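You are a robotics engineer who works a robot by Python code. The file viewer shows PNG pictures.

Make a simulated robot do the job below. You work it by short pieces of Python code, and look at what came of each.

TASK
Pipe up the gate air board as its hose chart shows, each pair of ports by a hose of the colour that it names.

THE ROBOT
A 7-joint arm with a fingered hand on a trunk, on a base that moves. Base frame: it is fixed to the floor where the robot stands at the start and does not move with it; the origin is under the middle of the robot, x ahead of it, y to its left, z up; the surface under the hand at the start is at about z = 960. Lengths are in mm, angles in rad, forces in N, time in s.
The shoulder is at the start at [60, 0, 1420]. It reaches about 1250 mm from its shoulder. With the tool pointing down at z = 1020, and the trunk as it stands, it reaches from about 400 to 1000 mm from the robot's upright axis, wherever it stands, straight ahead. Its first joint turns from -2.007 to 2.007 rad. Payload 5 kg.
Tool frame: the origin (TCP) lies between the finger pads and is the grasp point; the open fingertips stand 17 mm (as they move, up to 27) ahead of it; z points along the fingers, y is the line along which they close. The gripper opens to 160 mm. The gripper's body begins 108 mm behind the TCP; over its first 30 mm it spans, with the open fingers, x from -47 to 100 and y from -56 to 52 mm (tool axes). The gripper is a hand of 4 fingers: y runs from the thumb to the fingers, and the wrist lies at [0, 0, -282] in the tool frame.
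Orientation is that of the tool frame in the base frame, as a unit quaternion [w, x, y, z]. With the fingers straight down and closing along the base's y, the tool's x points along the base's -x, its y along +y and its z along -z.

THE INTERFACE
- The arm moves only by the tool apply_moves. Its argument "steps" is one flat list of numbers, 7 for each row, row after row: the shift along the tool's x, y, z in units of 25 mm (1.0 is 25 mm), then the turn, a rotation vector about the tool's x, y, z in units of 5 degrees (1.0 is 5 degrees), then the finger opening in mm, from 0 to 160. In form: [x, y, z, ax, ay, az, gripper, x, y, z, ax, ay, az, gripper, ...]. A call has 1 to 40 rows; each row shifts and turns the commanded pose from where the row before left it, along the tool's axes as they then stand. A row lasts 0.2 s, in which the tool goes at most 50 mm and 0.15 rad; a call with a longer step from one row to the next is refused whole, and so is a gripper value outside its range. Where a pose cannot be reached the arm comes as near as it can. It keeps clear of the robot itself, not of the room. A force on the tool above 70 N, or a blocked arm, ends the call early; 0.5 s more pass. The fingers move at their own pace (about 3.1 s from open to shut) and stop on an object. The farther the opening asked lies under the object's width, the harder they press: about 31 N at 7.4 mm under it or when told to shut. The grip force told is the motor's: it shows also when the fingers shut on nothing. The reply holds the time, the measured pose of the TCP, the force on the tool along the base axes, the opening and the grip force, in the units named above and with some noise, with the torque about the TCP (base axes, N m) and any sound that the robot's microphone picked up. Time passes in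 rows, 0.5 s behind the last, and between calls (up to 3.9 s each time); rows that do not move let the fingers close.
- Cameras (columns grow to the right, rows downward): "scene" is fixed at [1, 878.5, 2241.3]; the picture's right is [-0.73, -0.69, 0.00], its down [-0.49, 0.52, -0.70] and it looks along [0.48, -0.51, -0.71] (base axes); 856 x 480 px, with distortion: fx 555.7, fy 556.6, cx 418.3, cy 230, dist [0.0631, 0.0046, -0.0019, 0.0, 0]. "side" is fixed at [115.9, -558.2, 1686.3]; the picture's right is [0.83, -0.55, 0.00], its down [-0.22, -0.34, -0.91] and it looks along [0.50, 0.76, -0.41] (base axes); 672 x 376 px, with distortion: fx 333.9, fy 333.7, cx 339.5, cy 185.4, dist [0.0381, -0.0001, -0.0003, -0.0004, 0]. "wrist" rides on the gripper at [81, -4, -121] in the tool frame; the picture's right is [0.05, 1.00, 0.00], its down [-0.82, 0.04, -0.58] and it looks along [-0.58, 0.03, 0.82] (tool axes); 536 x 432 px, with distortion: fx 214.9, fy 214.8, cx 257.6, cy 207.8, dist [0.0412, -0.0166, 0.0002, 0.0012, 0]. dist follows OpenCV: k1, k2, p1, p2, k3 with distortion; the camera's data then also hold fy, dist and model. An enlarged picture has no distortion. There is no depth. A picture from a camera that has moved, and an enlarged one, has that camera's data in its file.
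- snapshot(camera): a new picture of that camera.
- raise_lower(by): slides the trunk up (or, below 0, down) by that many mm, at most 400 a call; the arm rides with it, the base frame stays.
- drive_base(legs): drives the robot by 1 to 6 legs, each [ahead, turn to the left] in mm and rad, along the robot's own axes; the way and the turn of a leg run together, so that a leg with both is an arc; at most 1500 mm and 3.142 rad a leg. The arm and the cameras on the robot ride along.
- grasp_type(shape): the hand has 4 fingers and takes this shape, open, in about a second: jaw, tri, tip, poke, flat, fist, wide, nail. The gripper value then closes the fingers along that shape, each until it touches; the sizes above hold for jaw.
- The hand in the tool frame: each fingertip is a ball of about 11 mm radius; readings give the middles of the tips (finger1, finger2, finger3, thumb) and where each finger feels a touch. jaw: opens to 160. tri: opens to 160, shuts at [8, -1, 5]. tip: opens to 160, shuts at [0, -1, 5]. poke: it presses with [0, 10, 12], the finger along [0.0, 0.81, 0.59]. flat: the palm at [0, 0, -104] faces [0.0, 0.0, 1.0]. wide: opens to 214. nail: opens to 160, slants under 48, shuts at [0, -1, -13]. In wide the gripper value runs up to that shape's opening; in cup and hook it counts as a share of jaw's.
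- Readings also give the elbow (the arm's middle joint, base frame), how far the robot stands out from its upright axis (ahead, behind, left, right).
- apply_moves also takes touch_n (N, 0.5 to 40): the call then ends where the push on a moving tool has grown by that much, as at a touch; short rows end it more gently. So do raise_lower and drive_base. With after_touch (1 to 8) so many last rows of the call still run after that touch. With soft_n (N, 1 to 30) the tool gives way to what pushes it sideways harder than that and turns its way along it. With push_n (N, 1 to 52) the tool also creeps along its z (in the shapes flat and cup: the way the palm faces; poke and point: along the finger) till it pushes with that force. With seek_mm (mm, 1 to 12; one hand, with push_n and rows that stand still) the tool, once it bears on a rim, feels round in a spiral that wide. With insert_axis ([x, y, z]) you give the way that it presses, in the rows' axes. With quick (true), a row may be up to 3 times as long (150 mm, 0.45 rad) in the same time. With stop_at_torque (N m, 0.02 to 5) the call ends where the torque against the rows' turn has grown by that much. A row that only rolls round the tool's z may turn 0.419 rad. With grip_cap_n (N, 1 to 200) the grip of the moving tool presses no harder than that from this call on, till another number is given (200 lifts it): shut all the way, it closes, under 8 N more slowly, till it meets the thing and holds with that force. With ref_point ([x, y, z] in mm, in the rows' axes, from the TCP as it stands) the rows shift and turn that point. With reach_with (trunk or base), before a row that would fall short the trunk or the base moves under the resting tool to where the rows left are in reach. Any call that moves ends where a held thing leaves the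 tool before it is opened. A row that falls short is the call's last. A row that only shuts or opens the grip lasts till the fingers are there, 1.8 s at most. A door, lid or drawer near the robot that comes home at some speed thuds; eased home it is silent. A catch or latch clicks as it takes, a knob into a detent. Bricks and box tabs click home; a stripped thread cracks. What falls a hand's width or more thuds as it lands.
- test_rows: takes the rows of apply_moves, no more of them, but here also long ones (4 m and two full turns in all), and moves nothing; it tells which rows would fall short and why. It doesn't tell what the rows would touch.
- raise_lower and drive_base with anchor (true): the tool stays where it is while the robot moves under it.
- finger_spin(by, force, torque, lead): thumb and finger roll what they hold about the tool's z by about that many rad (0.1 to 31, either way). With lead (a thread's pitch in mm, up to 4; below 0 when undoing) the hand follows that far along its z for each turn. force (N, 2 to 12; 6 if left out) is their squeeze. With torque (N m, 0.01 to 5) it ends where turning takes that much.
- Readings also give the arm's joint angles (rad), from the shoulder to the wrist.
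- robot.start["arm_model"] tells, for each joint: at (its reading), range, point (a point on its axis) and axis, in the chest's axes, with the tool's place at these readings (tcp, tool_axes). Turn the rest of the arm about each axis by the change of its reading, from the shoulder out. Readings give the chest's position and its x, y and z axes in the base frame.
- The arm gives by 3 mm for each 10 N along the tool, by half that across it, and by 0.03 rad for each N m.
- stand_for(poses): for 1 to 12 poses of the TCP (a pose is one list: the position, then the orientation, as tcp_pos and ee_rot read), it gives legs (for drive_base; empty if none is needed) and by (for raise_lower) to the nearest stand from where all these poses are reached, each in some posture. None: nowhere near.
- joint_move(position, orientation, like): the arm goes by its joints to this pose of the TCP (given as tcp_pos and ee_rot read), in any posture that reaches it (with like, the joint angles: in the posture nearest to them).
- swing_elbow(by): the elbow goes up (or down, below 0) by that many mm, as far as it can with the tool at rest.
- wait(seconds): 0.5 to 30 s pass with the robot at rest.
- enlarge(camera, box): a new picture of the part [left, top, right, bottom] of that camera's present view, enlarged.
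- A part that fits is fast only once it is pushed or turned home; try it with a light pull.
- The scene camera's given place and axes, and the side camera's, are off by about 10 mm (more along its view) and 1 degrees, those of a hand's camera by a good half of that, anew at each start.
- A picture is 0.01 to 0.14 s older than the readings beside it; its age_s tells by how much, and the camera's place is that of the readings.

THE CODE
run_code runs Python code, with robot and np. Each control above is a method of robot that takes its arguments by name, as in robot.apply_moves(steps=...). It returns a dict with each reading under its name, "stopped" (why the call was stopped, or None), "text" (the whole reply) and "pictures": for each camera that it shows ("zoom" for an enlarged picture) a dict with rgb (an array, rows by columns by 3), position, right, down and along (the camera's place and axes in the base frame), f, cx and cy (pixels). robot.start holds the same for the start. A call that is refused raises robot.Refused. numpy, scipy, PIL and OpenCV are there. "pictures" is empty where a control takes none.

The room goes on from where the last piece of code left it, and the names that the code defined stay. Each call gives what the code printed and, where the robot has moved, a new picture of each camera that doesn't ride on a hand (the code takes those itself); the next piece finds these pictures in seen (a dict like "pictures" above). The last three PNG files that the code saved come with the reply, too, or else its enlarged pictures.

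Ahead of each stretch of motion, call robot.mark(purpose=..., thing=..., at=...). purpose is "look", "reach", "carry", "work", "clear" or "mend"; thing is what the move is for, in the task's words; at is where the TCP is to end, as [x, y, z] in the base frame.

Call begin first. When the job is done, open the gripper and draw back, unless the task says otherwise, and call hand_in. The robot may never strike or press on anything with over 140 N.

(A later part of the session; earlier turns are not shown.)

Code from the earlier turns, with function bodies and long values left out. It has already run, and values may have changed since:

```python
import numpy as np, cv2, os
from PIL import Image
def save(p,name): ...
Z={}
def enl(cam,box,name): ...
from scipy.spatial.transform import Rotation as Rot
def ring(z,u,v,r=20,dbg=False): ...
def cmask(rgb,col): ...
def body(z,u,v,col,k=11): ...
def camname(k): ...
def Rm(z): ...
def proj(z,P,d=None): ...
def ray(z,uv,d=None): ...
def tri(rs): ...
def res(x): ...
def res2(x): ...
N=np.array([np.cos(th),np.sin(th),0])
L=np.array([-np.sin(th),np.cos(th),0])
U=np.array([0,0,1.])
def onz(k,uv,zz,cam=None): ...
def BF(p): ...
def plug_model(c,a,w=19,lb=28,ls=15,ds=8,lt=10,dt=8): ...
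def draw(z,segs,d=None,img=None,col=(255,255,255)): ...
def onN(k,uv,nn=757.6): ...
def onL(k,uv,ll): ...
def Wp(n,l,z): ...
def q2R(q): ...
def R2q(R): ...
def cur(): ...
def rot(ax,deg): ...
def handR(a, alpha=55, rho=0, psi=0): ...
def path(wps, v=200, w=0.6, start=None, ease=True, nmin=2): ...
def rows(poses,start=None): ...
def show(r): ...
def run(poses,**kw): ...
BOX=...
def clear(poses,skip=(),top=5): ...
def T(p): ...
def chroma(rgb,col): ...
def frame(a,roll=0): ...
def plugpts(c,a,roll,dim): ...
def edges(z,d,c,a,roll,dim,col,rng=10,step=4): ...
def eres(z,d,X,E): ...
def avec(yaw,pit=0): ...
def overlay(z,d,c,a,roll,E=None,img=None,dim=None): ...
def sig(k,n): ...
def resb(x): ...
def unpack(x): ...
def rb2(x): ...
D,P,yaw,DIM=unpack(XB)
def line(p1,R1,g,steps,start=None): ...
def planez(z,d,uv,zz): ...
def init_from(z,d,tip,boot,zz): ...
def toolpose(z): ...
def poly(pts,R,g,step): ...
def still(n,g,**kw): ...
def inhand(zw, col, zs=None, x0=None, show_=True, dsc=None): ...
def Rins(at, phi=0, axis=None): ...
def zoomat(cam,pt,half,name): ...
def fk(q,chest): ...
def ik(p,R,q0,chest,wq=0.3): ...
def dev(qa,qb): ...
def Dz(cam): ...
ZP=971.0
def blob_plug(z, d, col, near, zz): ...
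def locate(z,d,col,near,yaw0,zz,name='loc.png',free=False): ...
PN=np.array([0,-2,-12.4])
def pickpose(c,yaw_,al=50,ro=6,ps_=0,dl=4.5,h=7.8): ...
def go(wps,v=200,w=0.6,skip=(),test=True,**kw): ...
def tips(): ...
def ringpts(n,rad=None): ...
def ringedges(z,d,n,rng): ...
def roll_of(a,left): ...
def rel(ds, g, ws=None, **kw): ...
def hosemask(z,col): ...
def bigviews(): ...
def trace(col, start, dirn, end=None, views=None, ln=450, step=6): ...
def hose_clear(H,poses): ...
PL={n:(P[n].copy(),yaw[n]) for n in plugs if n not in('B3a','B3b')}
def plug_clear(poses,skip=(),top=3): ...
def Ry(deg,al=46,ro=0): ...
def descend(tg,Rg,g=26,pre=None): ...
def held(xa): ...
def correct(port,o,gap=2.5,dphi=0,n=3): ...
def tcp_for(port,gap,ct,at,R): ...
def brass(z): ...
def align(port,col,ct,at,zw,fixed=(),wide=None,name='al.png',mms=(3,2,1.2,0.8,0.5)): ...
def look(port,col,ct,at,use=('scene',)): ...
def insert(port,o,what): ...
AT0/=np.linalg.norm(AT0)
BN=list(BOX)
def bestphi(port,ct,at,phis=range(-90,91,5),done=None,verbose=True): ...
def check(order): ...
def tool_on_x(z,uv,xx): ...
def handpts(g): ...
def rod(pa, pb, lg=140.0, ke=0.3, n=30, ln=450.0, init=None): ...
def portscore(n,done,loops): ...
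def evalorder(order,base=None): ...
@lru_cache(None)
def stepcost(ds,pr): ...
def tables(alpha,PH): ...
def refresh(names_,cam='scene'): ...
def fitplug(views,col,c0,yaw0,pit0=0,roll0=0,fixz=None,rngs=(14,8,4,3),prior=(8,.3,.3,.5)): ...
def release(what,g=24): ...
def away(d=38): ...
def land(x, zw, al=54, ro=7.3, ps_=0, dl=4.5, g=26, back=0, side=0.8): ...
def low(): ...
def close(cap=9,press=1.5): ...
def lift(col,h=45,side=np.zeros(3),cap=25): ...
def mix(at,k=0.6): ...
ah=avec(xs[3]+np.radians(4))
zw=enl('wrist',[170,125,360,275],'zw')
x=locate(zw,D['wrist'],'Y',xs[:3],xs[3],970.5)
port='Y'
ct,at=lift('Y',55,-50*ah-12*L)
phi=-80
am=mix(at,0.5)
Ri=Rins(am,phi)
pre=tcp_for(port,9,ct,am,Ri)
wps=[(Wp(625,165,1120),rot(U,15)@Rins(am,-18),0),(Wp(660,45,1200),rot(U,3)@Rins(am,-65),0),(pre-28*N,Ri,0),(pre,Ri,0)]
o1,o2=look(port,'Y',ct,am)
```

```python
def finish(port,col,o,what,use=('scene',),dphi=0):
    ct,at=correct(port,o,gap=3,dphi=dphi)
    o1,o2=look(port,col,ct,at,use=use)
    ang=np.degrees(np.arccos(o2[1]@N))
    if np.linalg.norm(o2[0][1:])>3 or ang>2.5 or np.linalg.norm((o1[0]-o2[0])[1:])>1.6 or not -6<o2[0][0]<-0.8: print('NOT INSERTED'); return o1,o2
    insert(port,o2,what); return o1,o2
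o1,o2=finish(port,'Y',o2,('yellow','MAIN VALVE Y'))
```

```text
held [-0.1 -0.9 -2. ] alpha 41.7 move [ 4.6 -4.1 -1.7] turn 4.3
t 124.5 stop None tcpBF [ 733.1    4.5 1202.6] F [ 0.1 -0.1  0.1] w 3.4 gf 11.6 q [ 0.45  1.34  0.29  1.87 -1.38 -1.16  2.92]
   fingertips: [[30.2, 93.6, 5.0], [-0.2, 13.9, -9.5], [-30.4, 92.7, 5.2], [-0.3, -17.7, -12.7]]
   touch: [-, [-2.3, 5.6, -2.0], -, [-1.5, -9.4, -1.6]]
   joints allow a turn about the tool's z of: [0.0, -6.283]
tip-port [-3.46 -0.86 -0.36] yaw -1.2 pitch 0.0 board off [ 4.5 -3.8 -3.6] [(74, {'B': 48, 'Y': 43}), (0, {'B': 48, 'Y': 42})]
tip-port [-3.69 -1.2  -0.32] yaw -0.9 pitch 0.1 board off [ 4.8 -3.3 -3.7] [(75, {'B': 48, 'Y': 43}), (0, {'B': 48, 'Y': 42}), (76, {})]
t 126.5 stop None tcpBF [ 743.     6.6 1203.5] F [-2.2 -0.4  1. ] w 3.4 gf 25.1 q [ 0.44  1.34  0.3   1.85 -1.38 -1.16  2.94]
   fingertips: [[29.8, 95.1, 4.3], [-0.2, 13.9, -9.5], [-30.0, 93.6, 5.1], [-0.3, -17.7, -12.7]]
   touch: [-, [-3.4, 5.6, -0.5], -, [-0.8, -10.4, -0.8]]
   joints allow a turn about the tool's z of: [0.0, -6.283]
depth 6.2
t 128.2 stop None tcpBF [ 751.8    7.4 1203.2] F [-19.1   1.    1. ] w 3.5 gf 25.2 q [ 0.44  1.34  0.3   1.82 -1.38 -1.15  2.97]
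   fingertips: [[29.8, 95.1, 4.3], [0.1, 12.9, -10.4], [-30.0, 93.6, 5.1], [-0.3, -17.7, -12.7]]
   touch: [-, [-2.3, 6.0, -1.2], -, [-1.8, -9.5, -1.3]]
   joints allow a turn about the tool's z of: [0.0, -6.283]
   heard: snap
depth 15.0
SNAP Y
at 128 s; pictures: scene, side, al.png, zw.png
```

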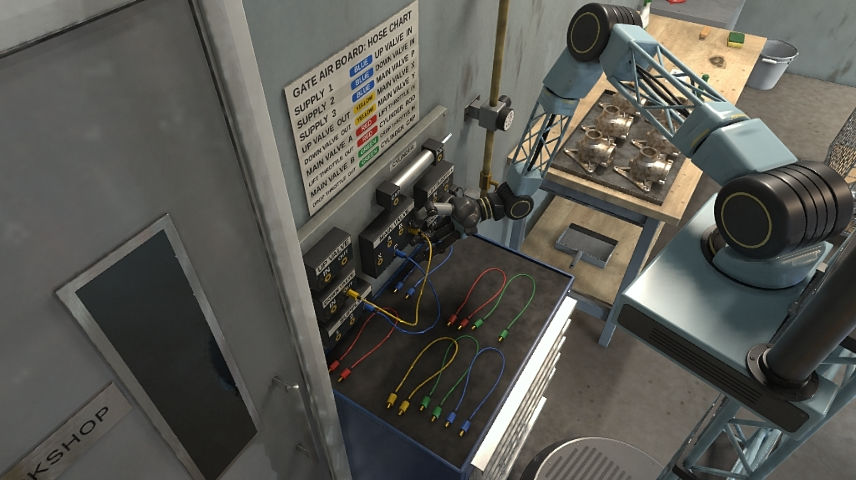

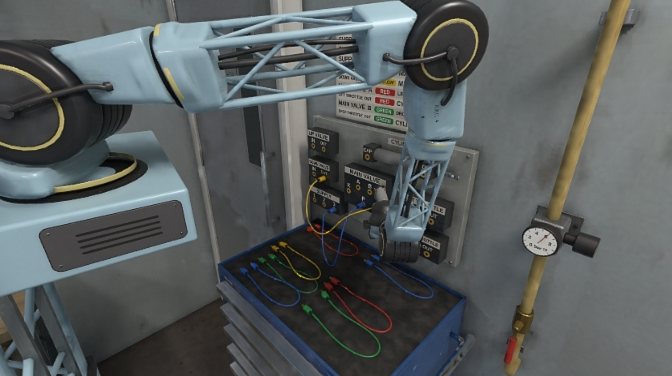

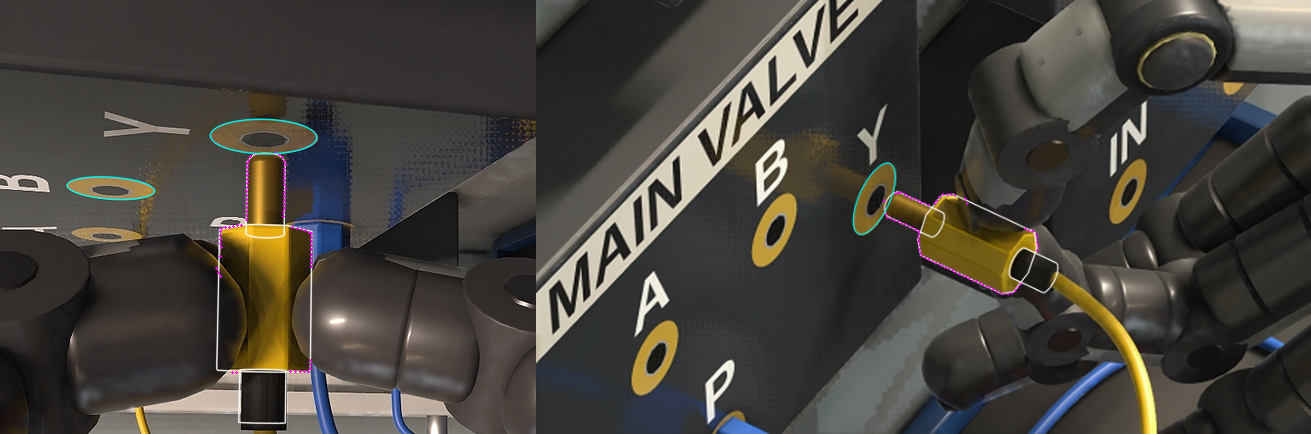

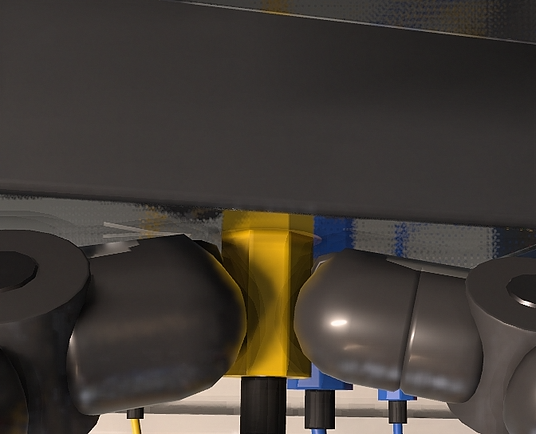

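```python
def topview(z,cam,n0,n1,l0,l1,sc=2.5,zz=965):
    nn,ll=np.meshgrid(np.arange(n1,n0,-1/sc),np.arange(l1,l0,-1/sc),indexing='ij')
    uv=proj(z,nn[...,None]*N+ll[...,None]*L+zz*U,D[cam]).astype(np.float32); im=cv2.remap(z['rgb'],uv[...,0],uv[...,1],cv2.INTER_LINEAR)
    for n in range(int(np.ceil(n0/50))*50,int(n1),50): y=int((n1-n)*sc); cv2.line(im,(0,y),(im.shape[1],y),(120,120,120),1); cv2.putText(im,str(n),(2,y-2),0,0.4,(255,255,255),1)
    for l in range(int(np.ceil(l0/50))*50,int(l1),50): x_=int((l1-l)*sc); cv2.line(im,(x_,0),(x_,im.shape[0]),(120,120,120),1); cv2.putText(im,str(l),(x_+2,im.shape[0]-4),0,0.4,(255,255,255),1)
    return im
i1=topview(Z['h2'],'scene',600,830,-270,100); a_,b_=bigviews(); i2=topview(a_,'scene',600,830,100,400)
Image.fromarray(np.hstack([i2,i1])).save('top.png')
Rp=handR(N,54,8.5,0); tp=Wp(769,-62,976.3)-Rp@PN; clear([(tp,Rp,13)],top=8); print(plug_clear([(tp,Rp,13)]))
```

```text
[((0.8, 0), ('th', 'tray')), ((1.7, 0), ('nail', 'tray')), ((2.6, 0), ('f3', 'tray')), ((8.4, 0), ('f2', 'tray')), ((27.7, 0), ('cam', 'DROP')), ((28.8, 0), ('nail', 'rimB')), ((29.4, 0), ('palm', 'tray')), ((29.5, 0), ('f1', 'wall'))]
[((0.9, 0), ('th', 'B2b')), ((23.4, 0), ('th', 'B2a')), ((60.1, 0), ('palm', 'R2a'))]
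at 128 s; pictures: top.png
```

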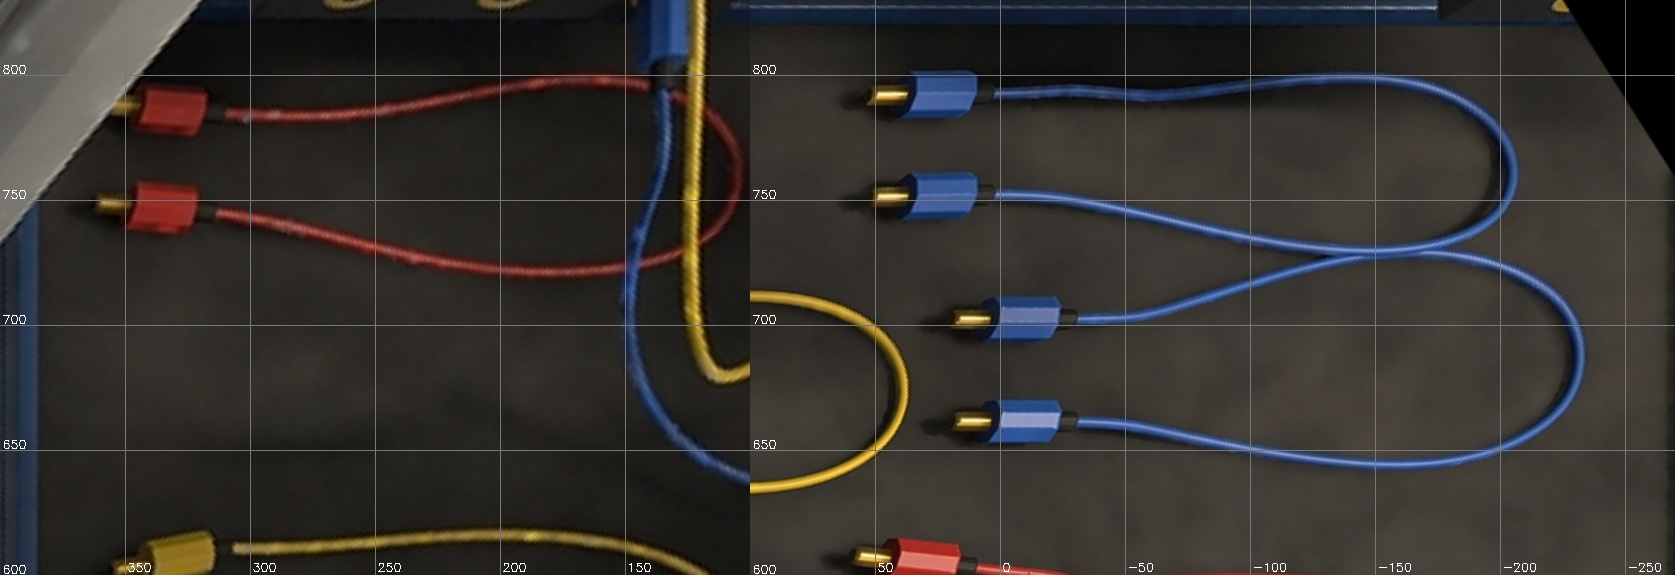

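```python
BOX['wall']=(828,900,-900,900,0,2500); BOX['rimB']=(818,828,-280,395,0,976); BOX['rimL']=(365,824,383,395,0,976)
BL=np.array([[BOX[b][0],BOX[b][2],BOX[b][4]] for b in BN]); BH=np.array([[BOX[b][1],BOX[b][3],BOX[b][5]] for b in BN])
r=release('yellow plug in MAIN VALVE Y')
tp=Wp(768,-68,976.3)-Rp@PN; pa,Ra=away(42)
wps=[(pa,Ra,24),(Wp(672,-55,1160),Rins(AT0,-50),18),(Wp(675,-68,1055),handR(N,50,0),14),(tp-45*N+26*U,Rp,13),(tp+16*U,Rp,13)]
print(plug_clear(path(wps)[1:]))
robot.mark(purpose='reach',thing='near strand of the blue hose at the wall',at=tp.round().tolist())
r=go(wps,v=180,w=0.65); tips()
zw=enl('wrist',[130,110,400,320],'zw')
```

```text
t 130.2 stop None tcpBF [ 750.1    6.6 1203.4] F [ 0.1 -1.1 -0.2] w 23.8 gf 0.0 q [ 0.44  1.34  0.3   1.84 -1.38 -1.15  2.95]
   fingertips: [[30.9, 124.0, -14.5], [0.2, 23.4, -10.7], [-29.9, 123.1, -13.9], [0.8, -25.0, -14.0]]
   joints allow a turn about the tool's z of: [0.0, -6.283]
[((17.7, 17), ('th', 'B2b')), ((26.3, 0), ('nail', 'Y')), ((31.8, 0), ('th', 'Y'))]
[((8.8, 0), ('f1', 'DROP')), ((11.4, 0), ('nail', 'MAIN')), ((14.7, 0), ('th', 'MAIN'))]
t 134.2 stop None tcpBF [776.2 -69.4 981.6] F [-0.2  0.6  0.4] w 14.6 gf 0.0 q [-0.2   1.48 -0.07  1.78  0.04 -1.06  1.48]
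   fingertips: [[30.1, 124.8, -15.3], [-0.1, 17.9, -11.9], [-30.4, 123.8, -14.7], [-0.8, -20.0, -13.5]]
   joints allow a turn about the tool's z of: [2.618, -1.92]
   err [-1.8  1.7 -3.8] [-0.05  0.11  0.12]
tips [[781.9, -187.9, 1033.1], [766.6, -86.1, 991.1], [746.7, -194.3, 984.3], [764.8, -48.6, 985.9]]
at 134 s; pictures: scene, side, zw.png
```

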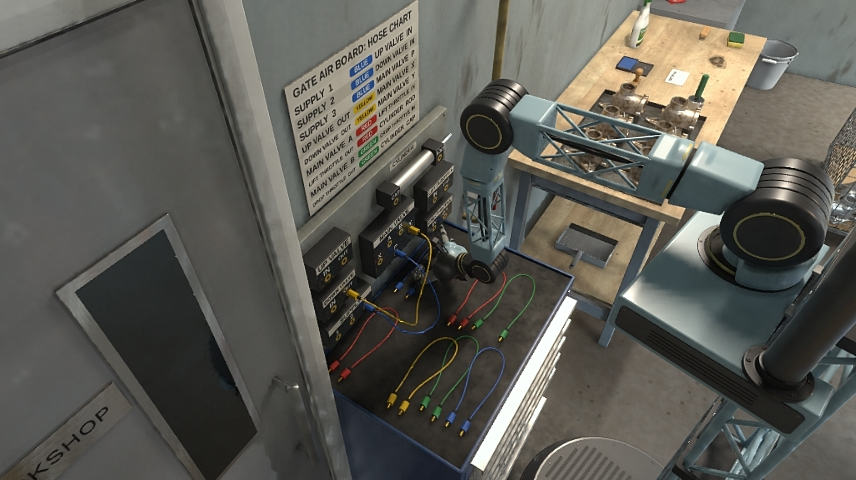

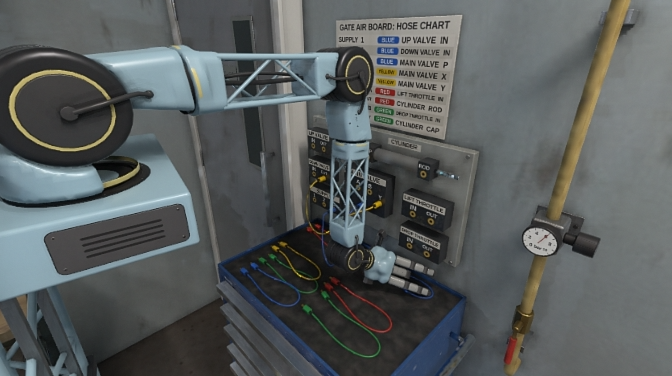

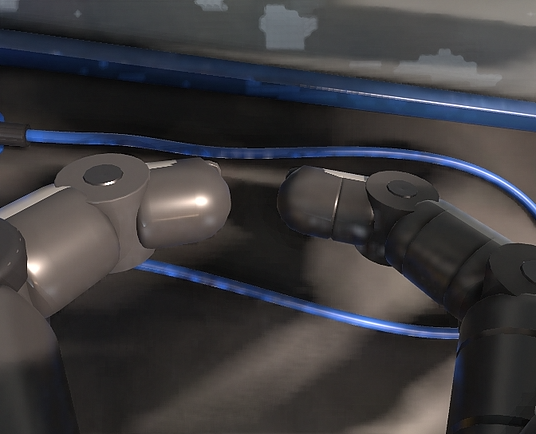

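```python
import inspect
print(cur()); print(tp)
```

```text
(array([774.8,  83.9, 981.6]), array([[ 0.55410227,  0.19592524,  0.80906364],
       [ 0.2342514 , -0.96933227,  0.07430495],
       [ 0.79880971,  0.14835175, -0.58300498]]))
[776.88744557  82.63327198 969.38713998]
at 134 s; pictures: none, as the robot has not moved
```

```python
z=robot.snapshot(camera='wrist')['pictures']['wrist']; save(z,'w.png')
a,b=bigviews(); save(a,'a.png'); save(b,'b.png')
```

```text
at 134 s; pictures: w.png, a.png, b.png
```

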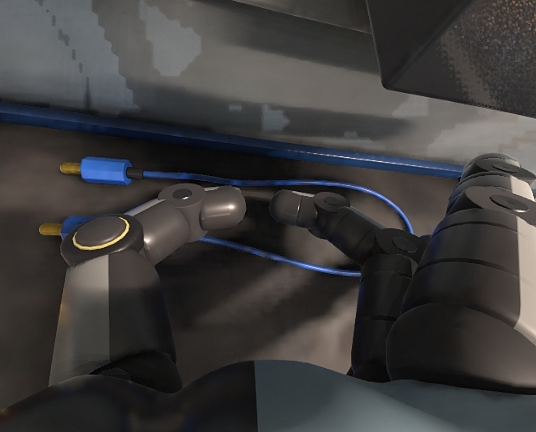

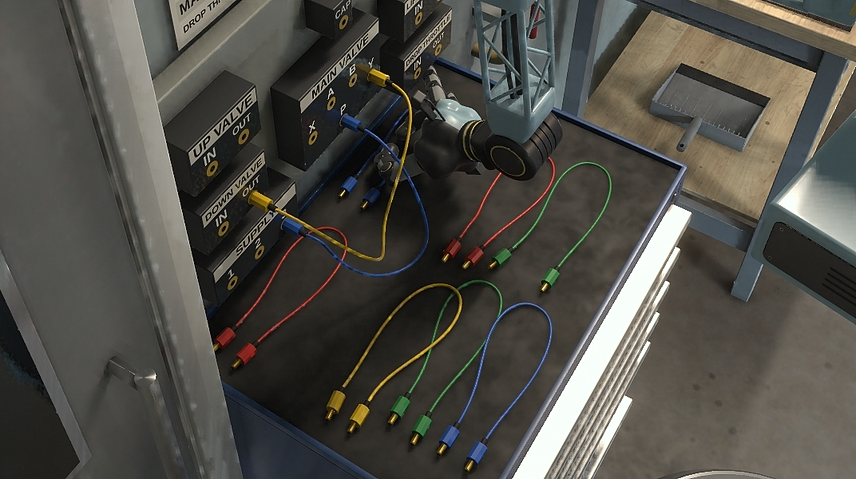

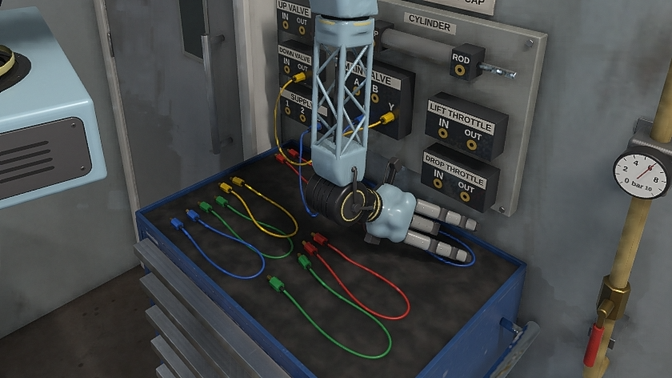

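```python
p_,R_=cur()
robot.mark(purpose='work',thing='pull the blue hose out from under the board',at=(p_-115*N-12*U).round().tolist())
r=rel([-4*U,-3*U]+[-1.8*U]*7,13,touch_n=4); tips(); print(BF(cur()[0]))
z=enl('wrist',[40,120,420,330],'zw')
```

```text
t 136.6 stop stopped in row 9: the force on the tool changed by as much as was asked; the commanded pose now lies on the row's line, as far along as the tool got tcpBF [775.9 -70.2 970.6] F [-0.4  1.4  1.4] w 14.4 gf 0.0 q [-0.19  1.5  -0.07  1.76  0.05 -1.06  1.47]
   fingertips: [[30.1, 124.8, -15.3], [-0.1, 17.9, -11.9], [-30.4, 123.8, -14.7], [-0.8, -20.0, -13.5]]
   joints allow a turn about the tool's z of: [2.443, -1.92]
   stopped in row 9: the force on the tool changed by as much as was asked; the commanded pose now lies on the row's line, as far along as the tool got
tips [[781.8, -188.4, 1022.7], [766.3, -86.9, 980.2], [746.6, -195.1, 973.9], [764.4, -49.4, 974.8]]
[775.9 -70.2 970.6]
at 137 s; pictures: scene, side, zw.png
```

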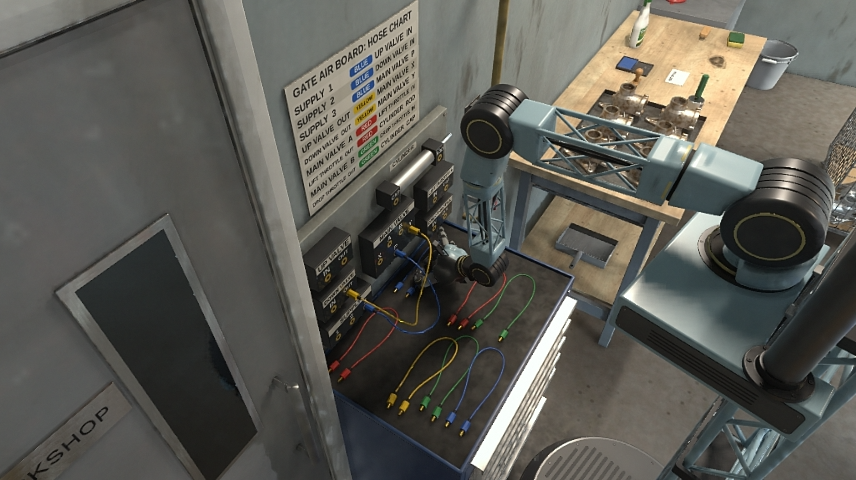

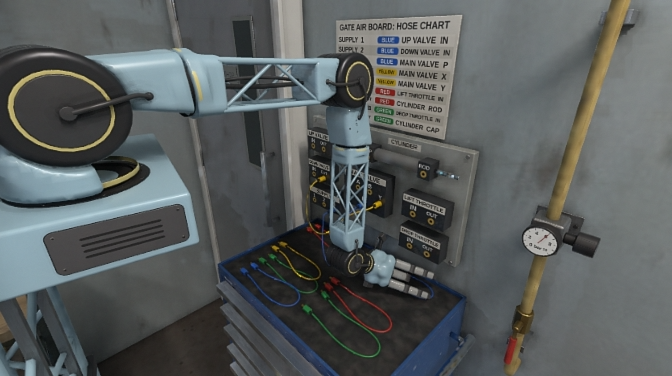

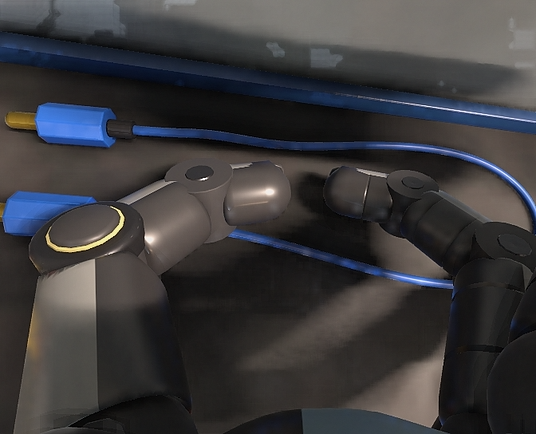

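```python
r=rel([-0.8*U-4*N]+[-11*N]*6,13,)
tips(); print(BF(cur()[0]))
z=robot.snapshot(camera='wrist')['pictures']['wrist']; save(z,'w.png')
a,b=bigviews(); save(a,'a.png')
```

```text
t 138.4 stop None tcpBF [706.9 -72.2 969.2] F [ 1.2 -0.   2.7] w 13.5 gf 0.1 q [-0.19  1.5  -0.06  1.92  0.04 -1.21  1.47]
   fingertips: [[30.1, 124.8, -15.3], [-0.1, 17.9, -11.9], [-30.4, 123.8, -14.7], [-0.8, -20.0, -13.5]]
   joints allow a turn about the tool's z of: [2.443, -1.92]
tips [[712.9, -190.4, 1021.3], [697.3, -88.9, 978.8], [677.7, -197.1, 972.5], [695.5, -51.4, 973.4]]
[706.9 -72.2 969.2]
at 138 s; pictures: scene, side, w.png, a.png
```

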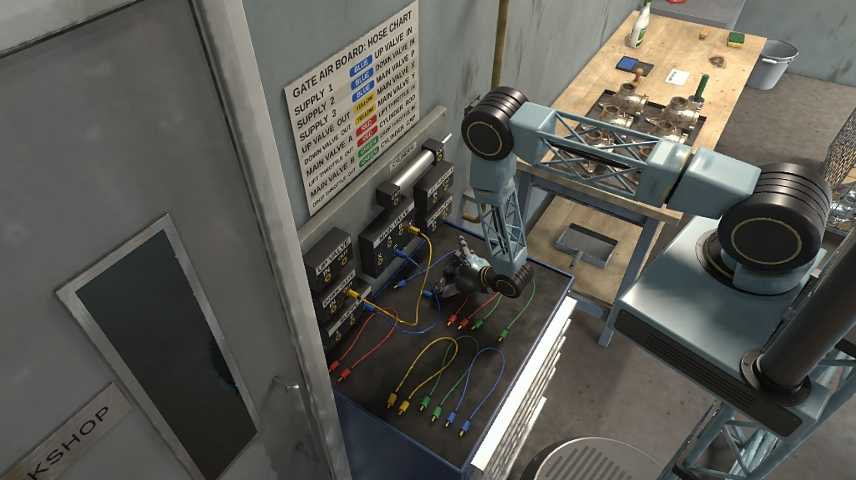

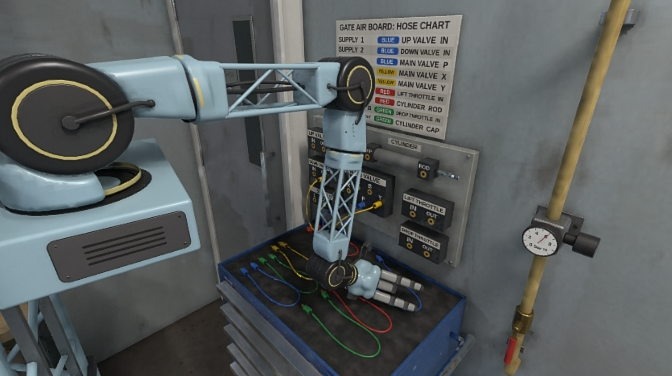

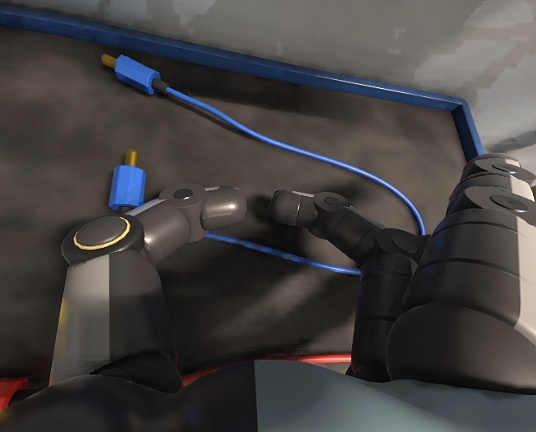

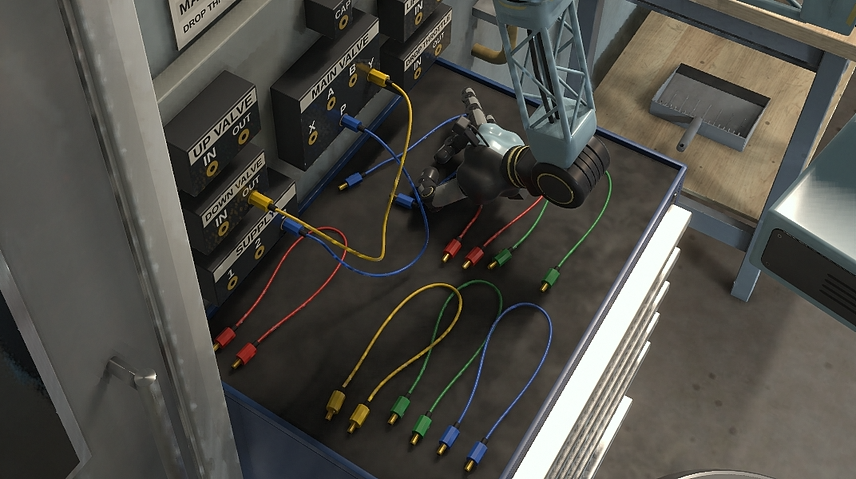

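```python
zw=enl('wrist',[50,110,230,255],'zw')
xb=locate(zw,D['wrist'],'B',Wp(712,8,970.5),np.radians(15),970.5,name='loc.png')
zs=zoomat('scene',Wp(740,20,971),40,'zs')
xs=locate(zs,D['scene'],'B',Wp(712,8,971),xb[3],ZP,name='loc2.png')
xa_=locate(zs,D['scene'],'B',Wp(790,20,971),np.radians(70),ZP,name=None)
print(np.degrees(np.arctan2(N[1],N[0])))
```

```text
plug [704.2   9.2 970.4] yaw 4.7 pitch -0.2 roll -11.8 inl 92 98
plug [701.8   9.8 971. ] yaw 4.7 pitch -0.1 roll -2.0 inl 77 77
plug [789.2  18.9 971. ] yaw 69.2 pitch 0.3 roll -1.7 inl 77 79
11.289590213281047
at 138 s; pictures: loc.png, zs.png, loc2.png
```

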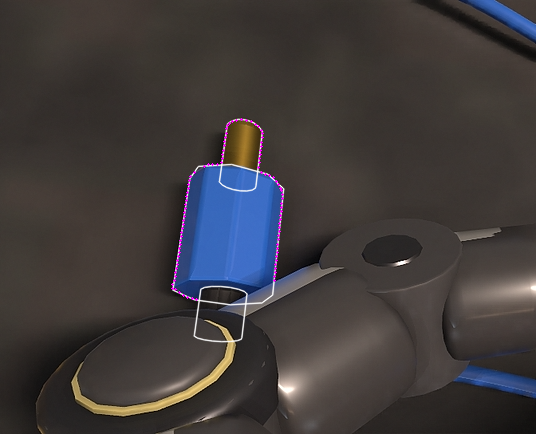

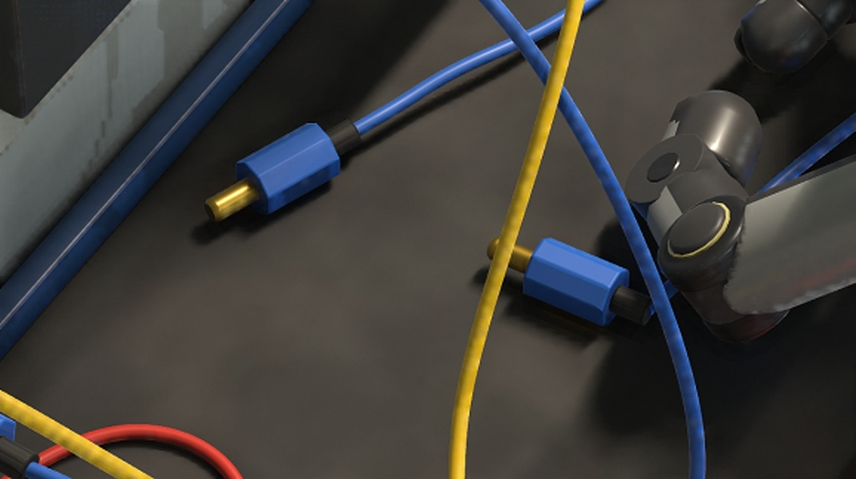

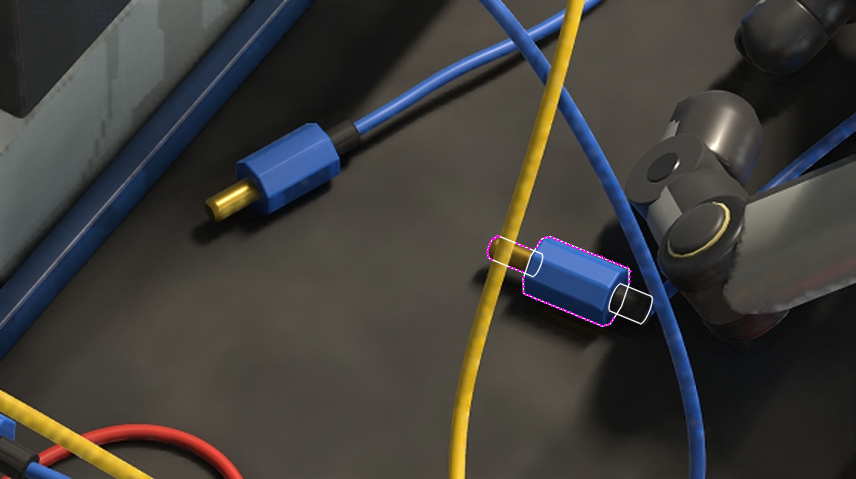

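```python
PL['B2b']=(xs[:3],xs[3]); PL['B2a']=(xa_[:3],xa_[3])
ct0=np.array([-0.5,-1.6,-2.5]); print(AT0, ct, at)
ph=range(-130,141,5)
base=['S3','P','DO','Y']
for port,ex in [('S1',[]),('UI',['S1']),('UI',[]),('S1',['UI']),('DI',[]),('DI',['S1','UI']),('DI',['S1','UI','UO']),('DI',['S1','UI','UO','S2']),('S2',['DI']),('S2',['S1','UI']),('S2',['S1','UI','DI']),('S1',['S2','DI']),('UI',['S1','S2','DI']),('UI',['S1','S2','DI','UO']),('UO',['S1','UI']),('UO',['S2','DI']),('UO',['S1','UI','S2','DI'])]:
    print(ex,end=' '); bestphi(port,ct0,AT0,phis=ph,done=base+ex)
```

```text
[ 0.75455868 -0.019996    0.65592786] [ 1.35529305 -0.45079258 -5.27113492] [ 0.63316743 -0.02137325  0.77378899]
[] S1 -110:7 -105:7 -100:7 -95:9 -90:9 -85:10 -80:9 -75:8 -70:7 -65:3f1/S3 -60:-1f1/S3 -55:-1f1/S3 105:0f1/DOWN 110:9 115:17 120:18 125:12 130:-0palm/rimL
['S1'] UI -35:2f1/DOWN -30:3f1/UP -25:0f1/UP -20:-1f1/UP -15:-0f1/UP -10:0f1/UP -5:-1f1/UP 0:-3f1/UP 35:2f1/UP 40:8 45:14 50:17 55:17 60:17 65:17 70:16 75:14 80:13 85:13 90:13 95:13 100:13 105:13 110:13 115:13 120:13 125:13 130:11 135:9 140:7
[] UI -35:2f1/DOWN -30:3f1/UP -25:0f1/UP -20:-1f1/UP -15:-0f1/UP -10:0f1/UP -5:-1f1/UP 0:-3f1/UP 35:2f1/UP 40:8 45:14 50:17 55:17 60:17 65:17 70:16 75:14 80:13 85:13 90:13 95:13 100:13 105:13 110:13 115:13 120:13 125:13 130:11 135:9 140:7
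['UI'] S1 -110:7 -105:7 -100:7 -95:9 -90:9 -85:10 -80:9 -75:8 -70:7 -65:3f1/S3 -60:-1f1/S3 -55:-1f1/S3 105:0f1/DOWN 110:9 115:17 120:18 125:12 130:-0palm/rimL
[] DI 105:-2f1/UP 110:7 115:13 120:13 125:13 130:11 135:8 140:7
['S1', 'UI'] DI 110:-1f3/UI 115:5 120:11 125:13 130:11 135:8 140:7
['S1', 'UI', 'UO'] DI 110:-1f3/UI 115:5 120:11 125:13 130:11 135:8 140:7
['S1', 'UI', 'UO', 'S2'] DI 110:-1f3/UI 115:5 120:11 125:13 130:11 135:8 140:7
['DI'] S2 -110:9 -105:8 -100:8 -95:9 -90:11 -85:12 -80:12 -75:10 -70:7 -65:7 -60:7 -55:7 -50:7 -45:2f2/S3 -40:-2f2/S3
['S1', 'UI'] S2 -110:9 -105:8 -100:8 -95:9 -90:11 -85:12 -80:12 -75:10 -70:7 -65:7 -60:7 -55:7 -50:7 -45:2f2/S3 -40:-2f2/S3
['S1', 'UI', 'DI'] S2 -110:9 -105:8 -100:8 -95:9 -90:11 -85:12 -80:12 -75:10 -70:7 -65:7 -60:7 -55:7 -50:7 -45:2f2/S3 -40:-2f2/S3
['S2', 'DI'] S1 -110:7 -105:7 -100:7 -95:9 -90:9 -85:10 -80:9 -75:8 -70:7 -65:3f1/S3 -60:-1f1/S3 -55:-1f1/S3 110:-0f3/DI 115:6 120:14 125:12 130:-0palm/rimL
['S1', 'S2', 'DI'] UI -35:2f1/DOWN -30:3f1/UP -25:0f1/UP -20:-1f1/UP -15:-0f1/UP -10:0f1/UP -5:-1f1/UP 0:-3f1/UP 35:2f1/UP 40:8 45:14 50:17 55:17 60:17 65:17 70:16 75:14 80:13 85:13 90:13 95:13 100:13 105:13 110:12 115:10 120:10 125:13 130:11 135:9 140:7
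['S1', 'S2', 'DI', 'UO'] UI 35:2f1/UP 40:8 45:14 50:17 55:17 60:17 65:17 70:16 75:14 80:13 85:13 90:13 95:13 100:13 105:13 110:12 115:10 120:10 125:13 130:11 135:9 140:7
['S1', 'UI'] UO -70:-1f3/DO -65:5 -60:1f1/MAIN -25:-2f1/MAIN -20:8 -15:6 -10:1th/UI -5:-3th/UI 40:-2th/UI 45:2th/UI 50:7 55:12 60:16 65:16 70:15 75:14 80:14 85:13 90:13 95:13 100:13 105:10 110:6 115:2f1/UP 120:-3f1/UP
['S2', 'DI'] UO -70:-1f3/DO -65:5 -60:1f1/MAIN -25:-2f1/MAIN -20:8 -15:13 -10:13 -5:13 0:13 5:13 10:13 15:13 20:13 25:13 30:13 35:13 40:14 45:14 50:15 55:17 60:17 65:16 70:15 75:14 80:14 85:13 90:13 95:13 100:13 105:10 110:6 115:2f1/UP 120:-3f1/UP
['S1', 'UI', 'S2', 'DI'] UO -70:-1f3/DO -65:5 -60:1f1/MAIN -25:-2f1/MAIN -20:8 -15:6 -10:1th/UI -5:-3th/UI 40:-2th/UI 45:2th/UI 50:7 55:12 60:16 65:16 70:15 75:14 80:14 85:13 90:13 95:13 100:13 105:10 110:6 115:2f1/UP 120:-3f1/UP
at 138 s; pictures: none, as the robot has not moved
```

```python
vw=bigviews()
HY=trace('Y',P['DO']-34*N,-N-0.5*U,P['Y']-34*N,views=vw); os.rename('tr.png','trY.png')
HB=trace('B',P['S3']-34*N,-N-0.5*U,P['P']-34*N,views=vw); os.rename('tr.png','trB.png')
print(np.array([BF(h) for h in HY[::6]]).round().tolist()); print(np.array([BF(h) for h in HB[::6]]).round().tolist())
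c,yw=PL['B2b']
tg,Rg=pickpose(xb[:3],xb[3],al=52,ro=6.9,ps_=0,dl=5.5)
ps=[(tg,Rg,26),(tg+24*U,Rg,26)]
print(BF(tg),hose_clear(HY,ps),hose_clear(HB,ps),plug_clear(ps,skip=('B2b',))); clear(ps)
for ph in (-75,117):
    Ri=Rins(AT0,ph); ps=[(tcp_for('S1',g_,ct0,AT0,Ri),Ri,0) for g_ in (40,9,-14)]
    print(ph,hose_clear(HY,ps),hose_clear(HB,ps)); clear(ps)
    print(robot.stand_for(poses=[list(ps[2][0])+list(np.roll(Rot.from_matrix(Ri).as_quat(),1))])['text'])
```

```text
[[724.0, 268.0, 1217.0], [691.0, 261.0, 1207.0], [661.0, 253.0, 1188.0], [640.0, 239.0, 1163.0], [630.0, 220.0, 1134.0], [629.0, 200.0, 1105.0], [637.0, 172.0, 1085.0], [652.0, 141.0, 1092.0], [658.0, 116.0, 1116.0], [662.0, 92.0, 1143.0], [667.0, 68.0, 1169.0], [678.0, 42.0, 1190.0], [700.0, 16.0, 1203.0]]
[[724.0, 217.0, 1108.0], [692.0, 212.0, 1094.0], [679.0, 201.0, 1062.0], [664.0, 186.0, 1033.0], [644.0, 165.0, 1012.0], [631.0, 135.0, 997.0], [624.0, 101.0, 997.0], [626.0, 74.0, 1018.0], [636.0, 66.0, 1051.0], [645.0, 69.0, 1086.0], [659.0, 74.0, 1119.0], [677.0, 75.0, 1149.0], [706.0, 74.0, 1170.0]]
[708.7   6.7 968.5] [((35, 1, 62), 'cam'), ((54, 1, 50), 'palm'), ((78, 1, 45), 'th'), ((96, 1, 57), 'wr')] [((-10, 1, 46), 'th'), ((-3, 0, 50), 'palm'), ((30, 0, 58), 'cam'), ((57, 0, 50), 'wr')] [((18.4, 0), ('palm', 'R2a')), ((23.5, 0), ('palm', 'R2b')), ((36.8, 0), ('th', 'R2a'))]
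[((-0.8, 0), ('f3', 'tray')), ((0.5, 0), ('nail', 'tray')), ((0.9, 0), ('th', 'tray')), ((8.4, 0), ('f2', 'tray')), ((33.8, 0), ('palm', 'tray'))]
-75 [((-11, 2, 26), 'wr'), ((-9, 1, 16), 'palm'), ((-1, 1, 15), 'th'), ((13, 0, 30), 'f1')] [((-8, 2, 6), 'palm'), ((-6, 2, 5), 'f1'), ((12, 2, 7), 'f2'), ((36, 2, 0), 'cam')]
[((1.1, 2), ('nail', 'SUP')), ((4.3, 2), ('th', 'SUP')), ((4.8, 2), ('f2', 'SUP')), ((7.2, 2), ('cam', 'SUP')), ((13.6, 2), ('cam', 'MAIN'))]
legs: []
by: 0.0
117 [((66, 2, 0), 'f3'), ((101, 0, 10), 'f2'), ((103, 0, 12), 'nail'), ((105, 0, 0), 'f1')] [((94, 0, 6), 'th'), ((96, 1, 0), 'nail'), ((108, 1, 0), 'f2'), ((147, 2, 0), 'f3')]
[((1.1, 2), ('nail', 'SUP')), ((4.8, 2), ('f2', 'SUP')), ((5.0, 2), ('th', 'SUP')), ((17.2, 2), ('f1', 'plate')), ((18.1, 2), ('f3', 'DOWN'))]
legs: [[0.0, -1.571], [-75.0, 0.0], [0.0, 1.571]]
by: -200.0
at 138 s; pictures: scene, side, trY.png, trB.png
```

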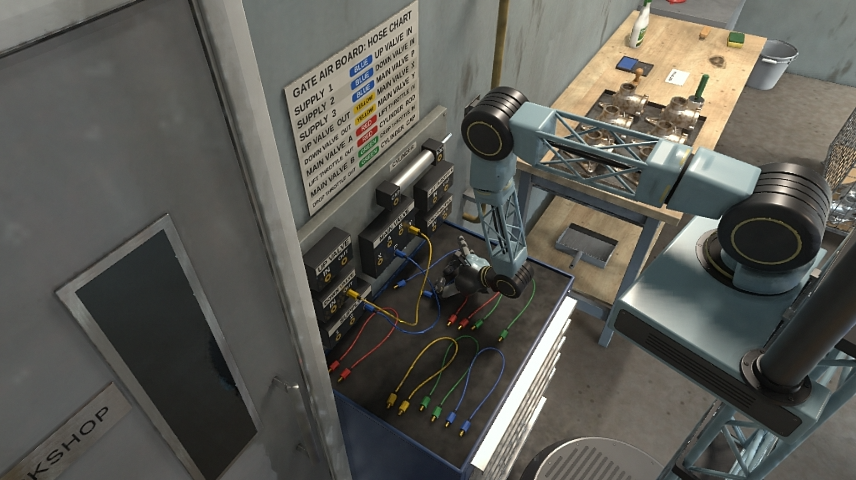

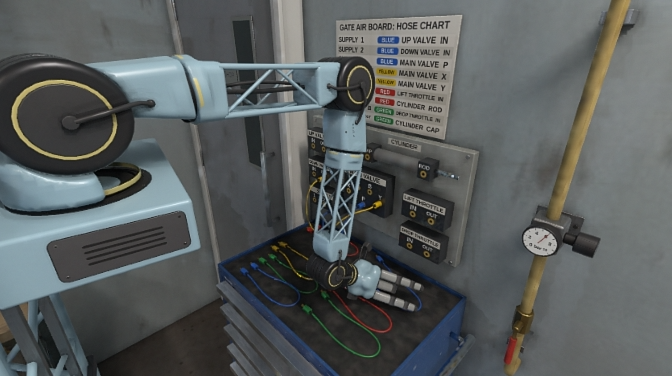

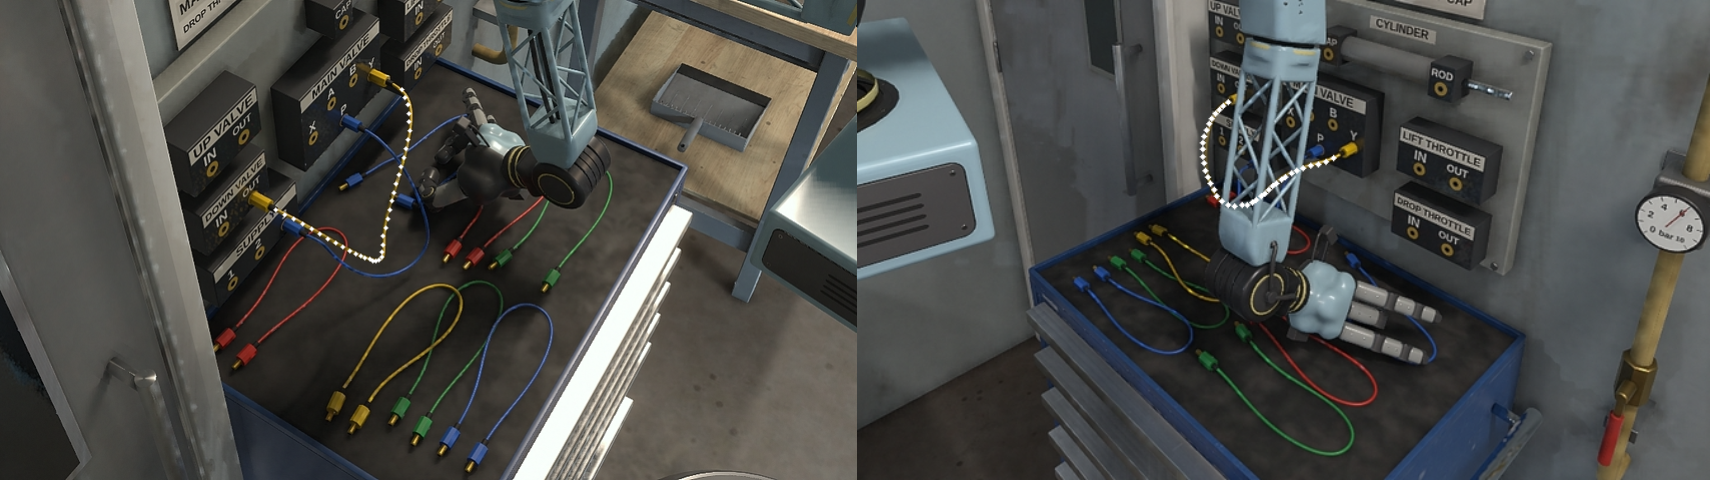

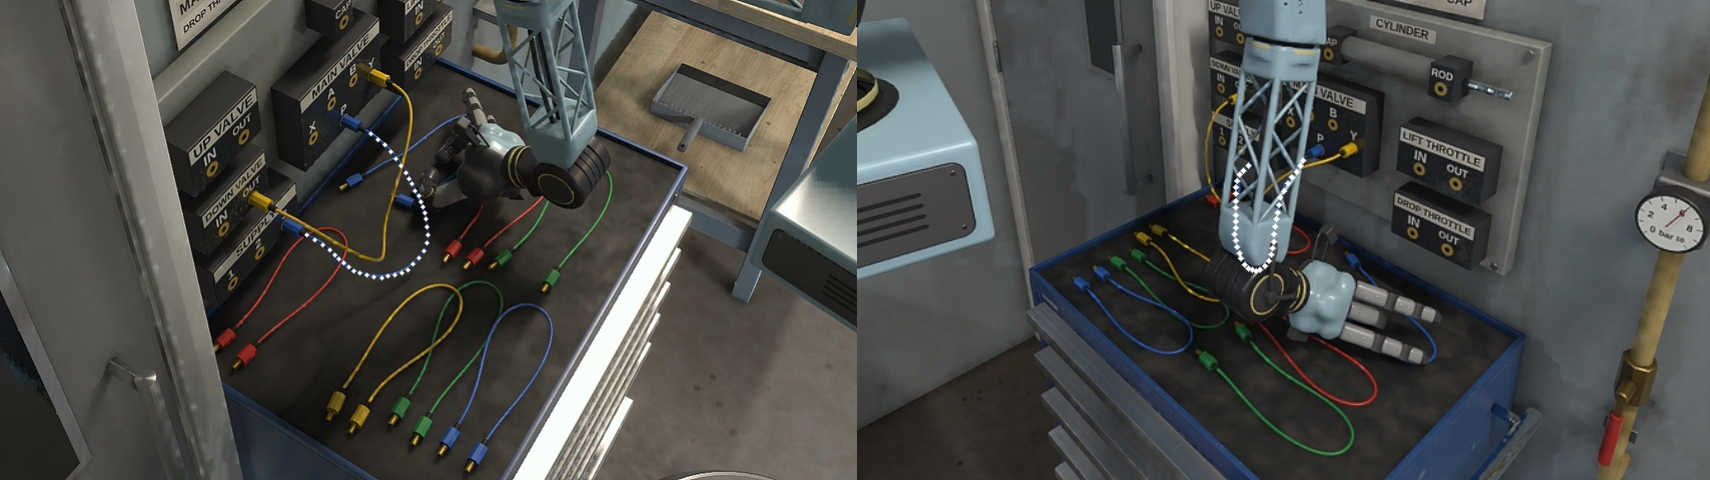

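```python
p_,R_=cur()
robot.mark(purpose='reach',thing='blue hose plug',at=tg.round().tolist())
go([(p_+20*U+5*N+6*L,R_,17),(tg+26*U-25*L,Rg,24),(tg+23*U,Rg,26)],v=130,w=0.65)
zw=enl('wrist',[170,125,360,275],'zw'); x=locate(zw,D['wrist'],'B',xb[:3],xb[3],970.5)
z=robot.snapshot(camera='wrist')['pictures']['wrist']; save(z,'w.png')
```

```text
[((8.1, 0), ('th', 'tray')), ((9.1, 0), ('nail', 'tray')), ((11.0, 0), ('f3', 'tray'))]
t 140.1 stop None tcpBF [707.7   6.5 990.9] F [-0.4 -0.  -0.4] w 25.0 gf 0.0 q [-0.26  1.45 -0.01  1.95  0.05 -1.16  1.46]
   fingertips: [[30.1, 124.8, -15.3], [1.1, 22.2, -11.1], [-30.4, 123.8, -14.7], [-0.6, -24.5, -13.8]]
   joints allow a turn about the tool's z of: [2.618, -2.094]
   err [-1.  -0.2 -0.6] [ 0.58  0.06 -0.21]
plug [703.5  10.2 970.6] yaw 3.7 pitch 0.0 roll -0.7 inl 78 79
at 140 s; pictures: scene, side, zw.png, loc.png, w.png
```

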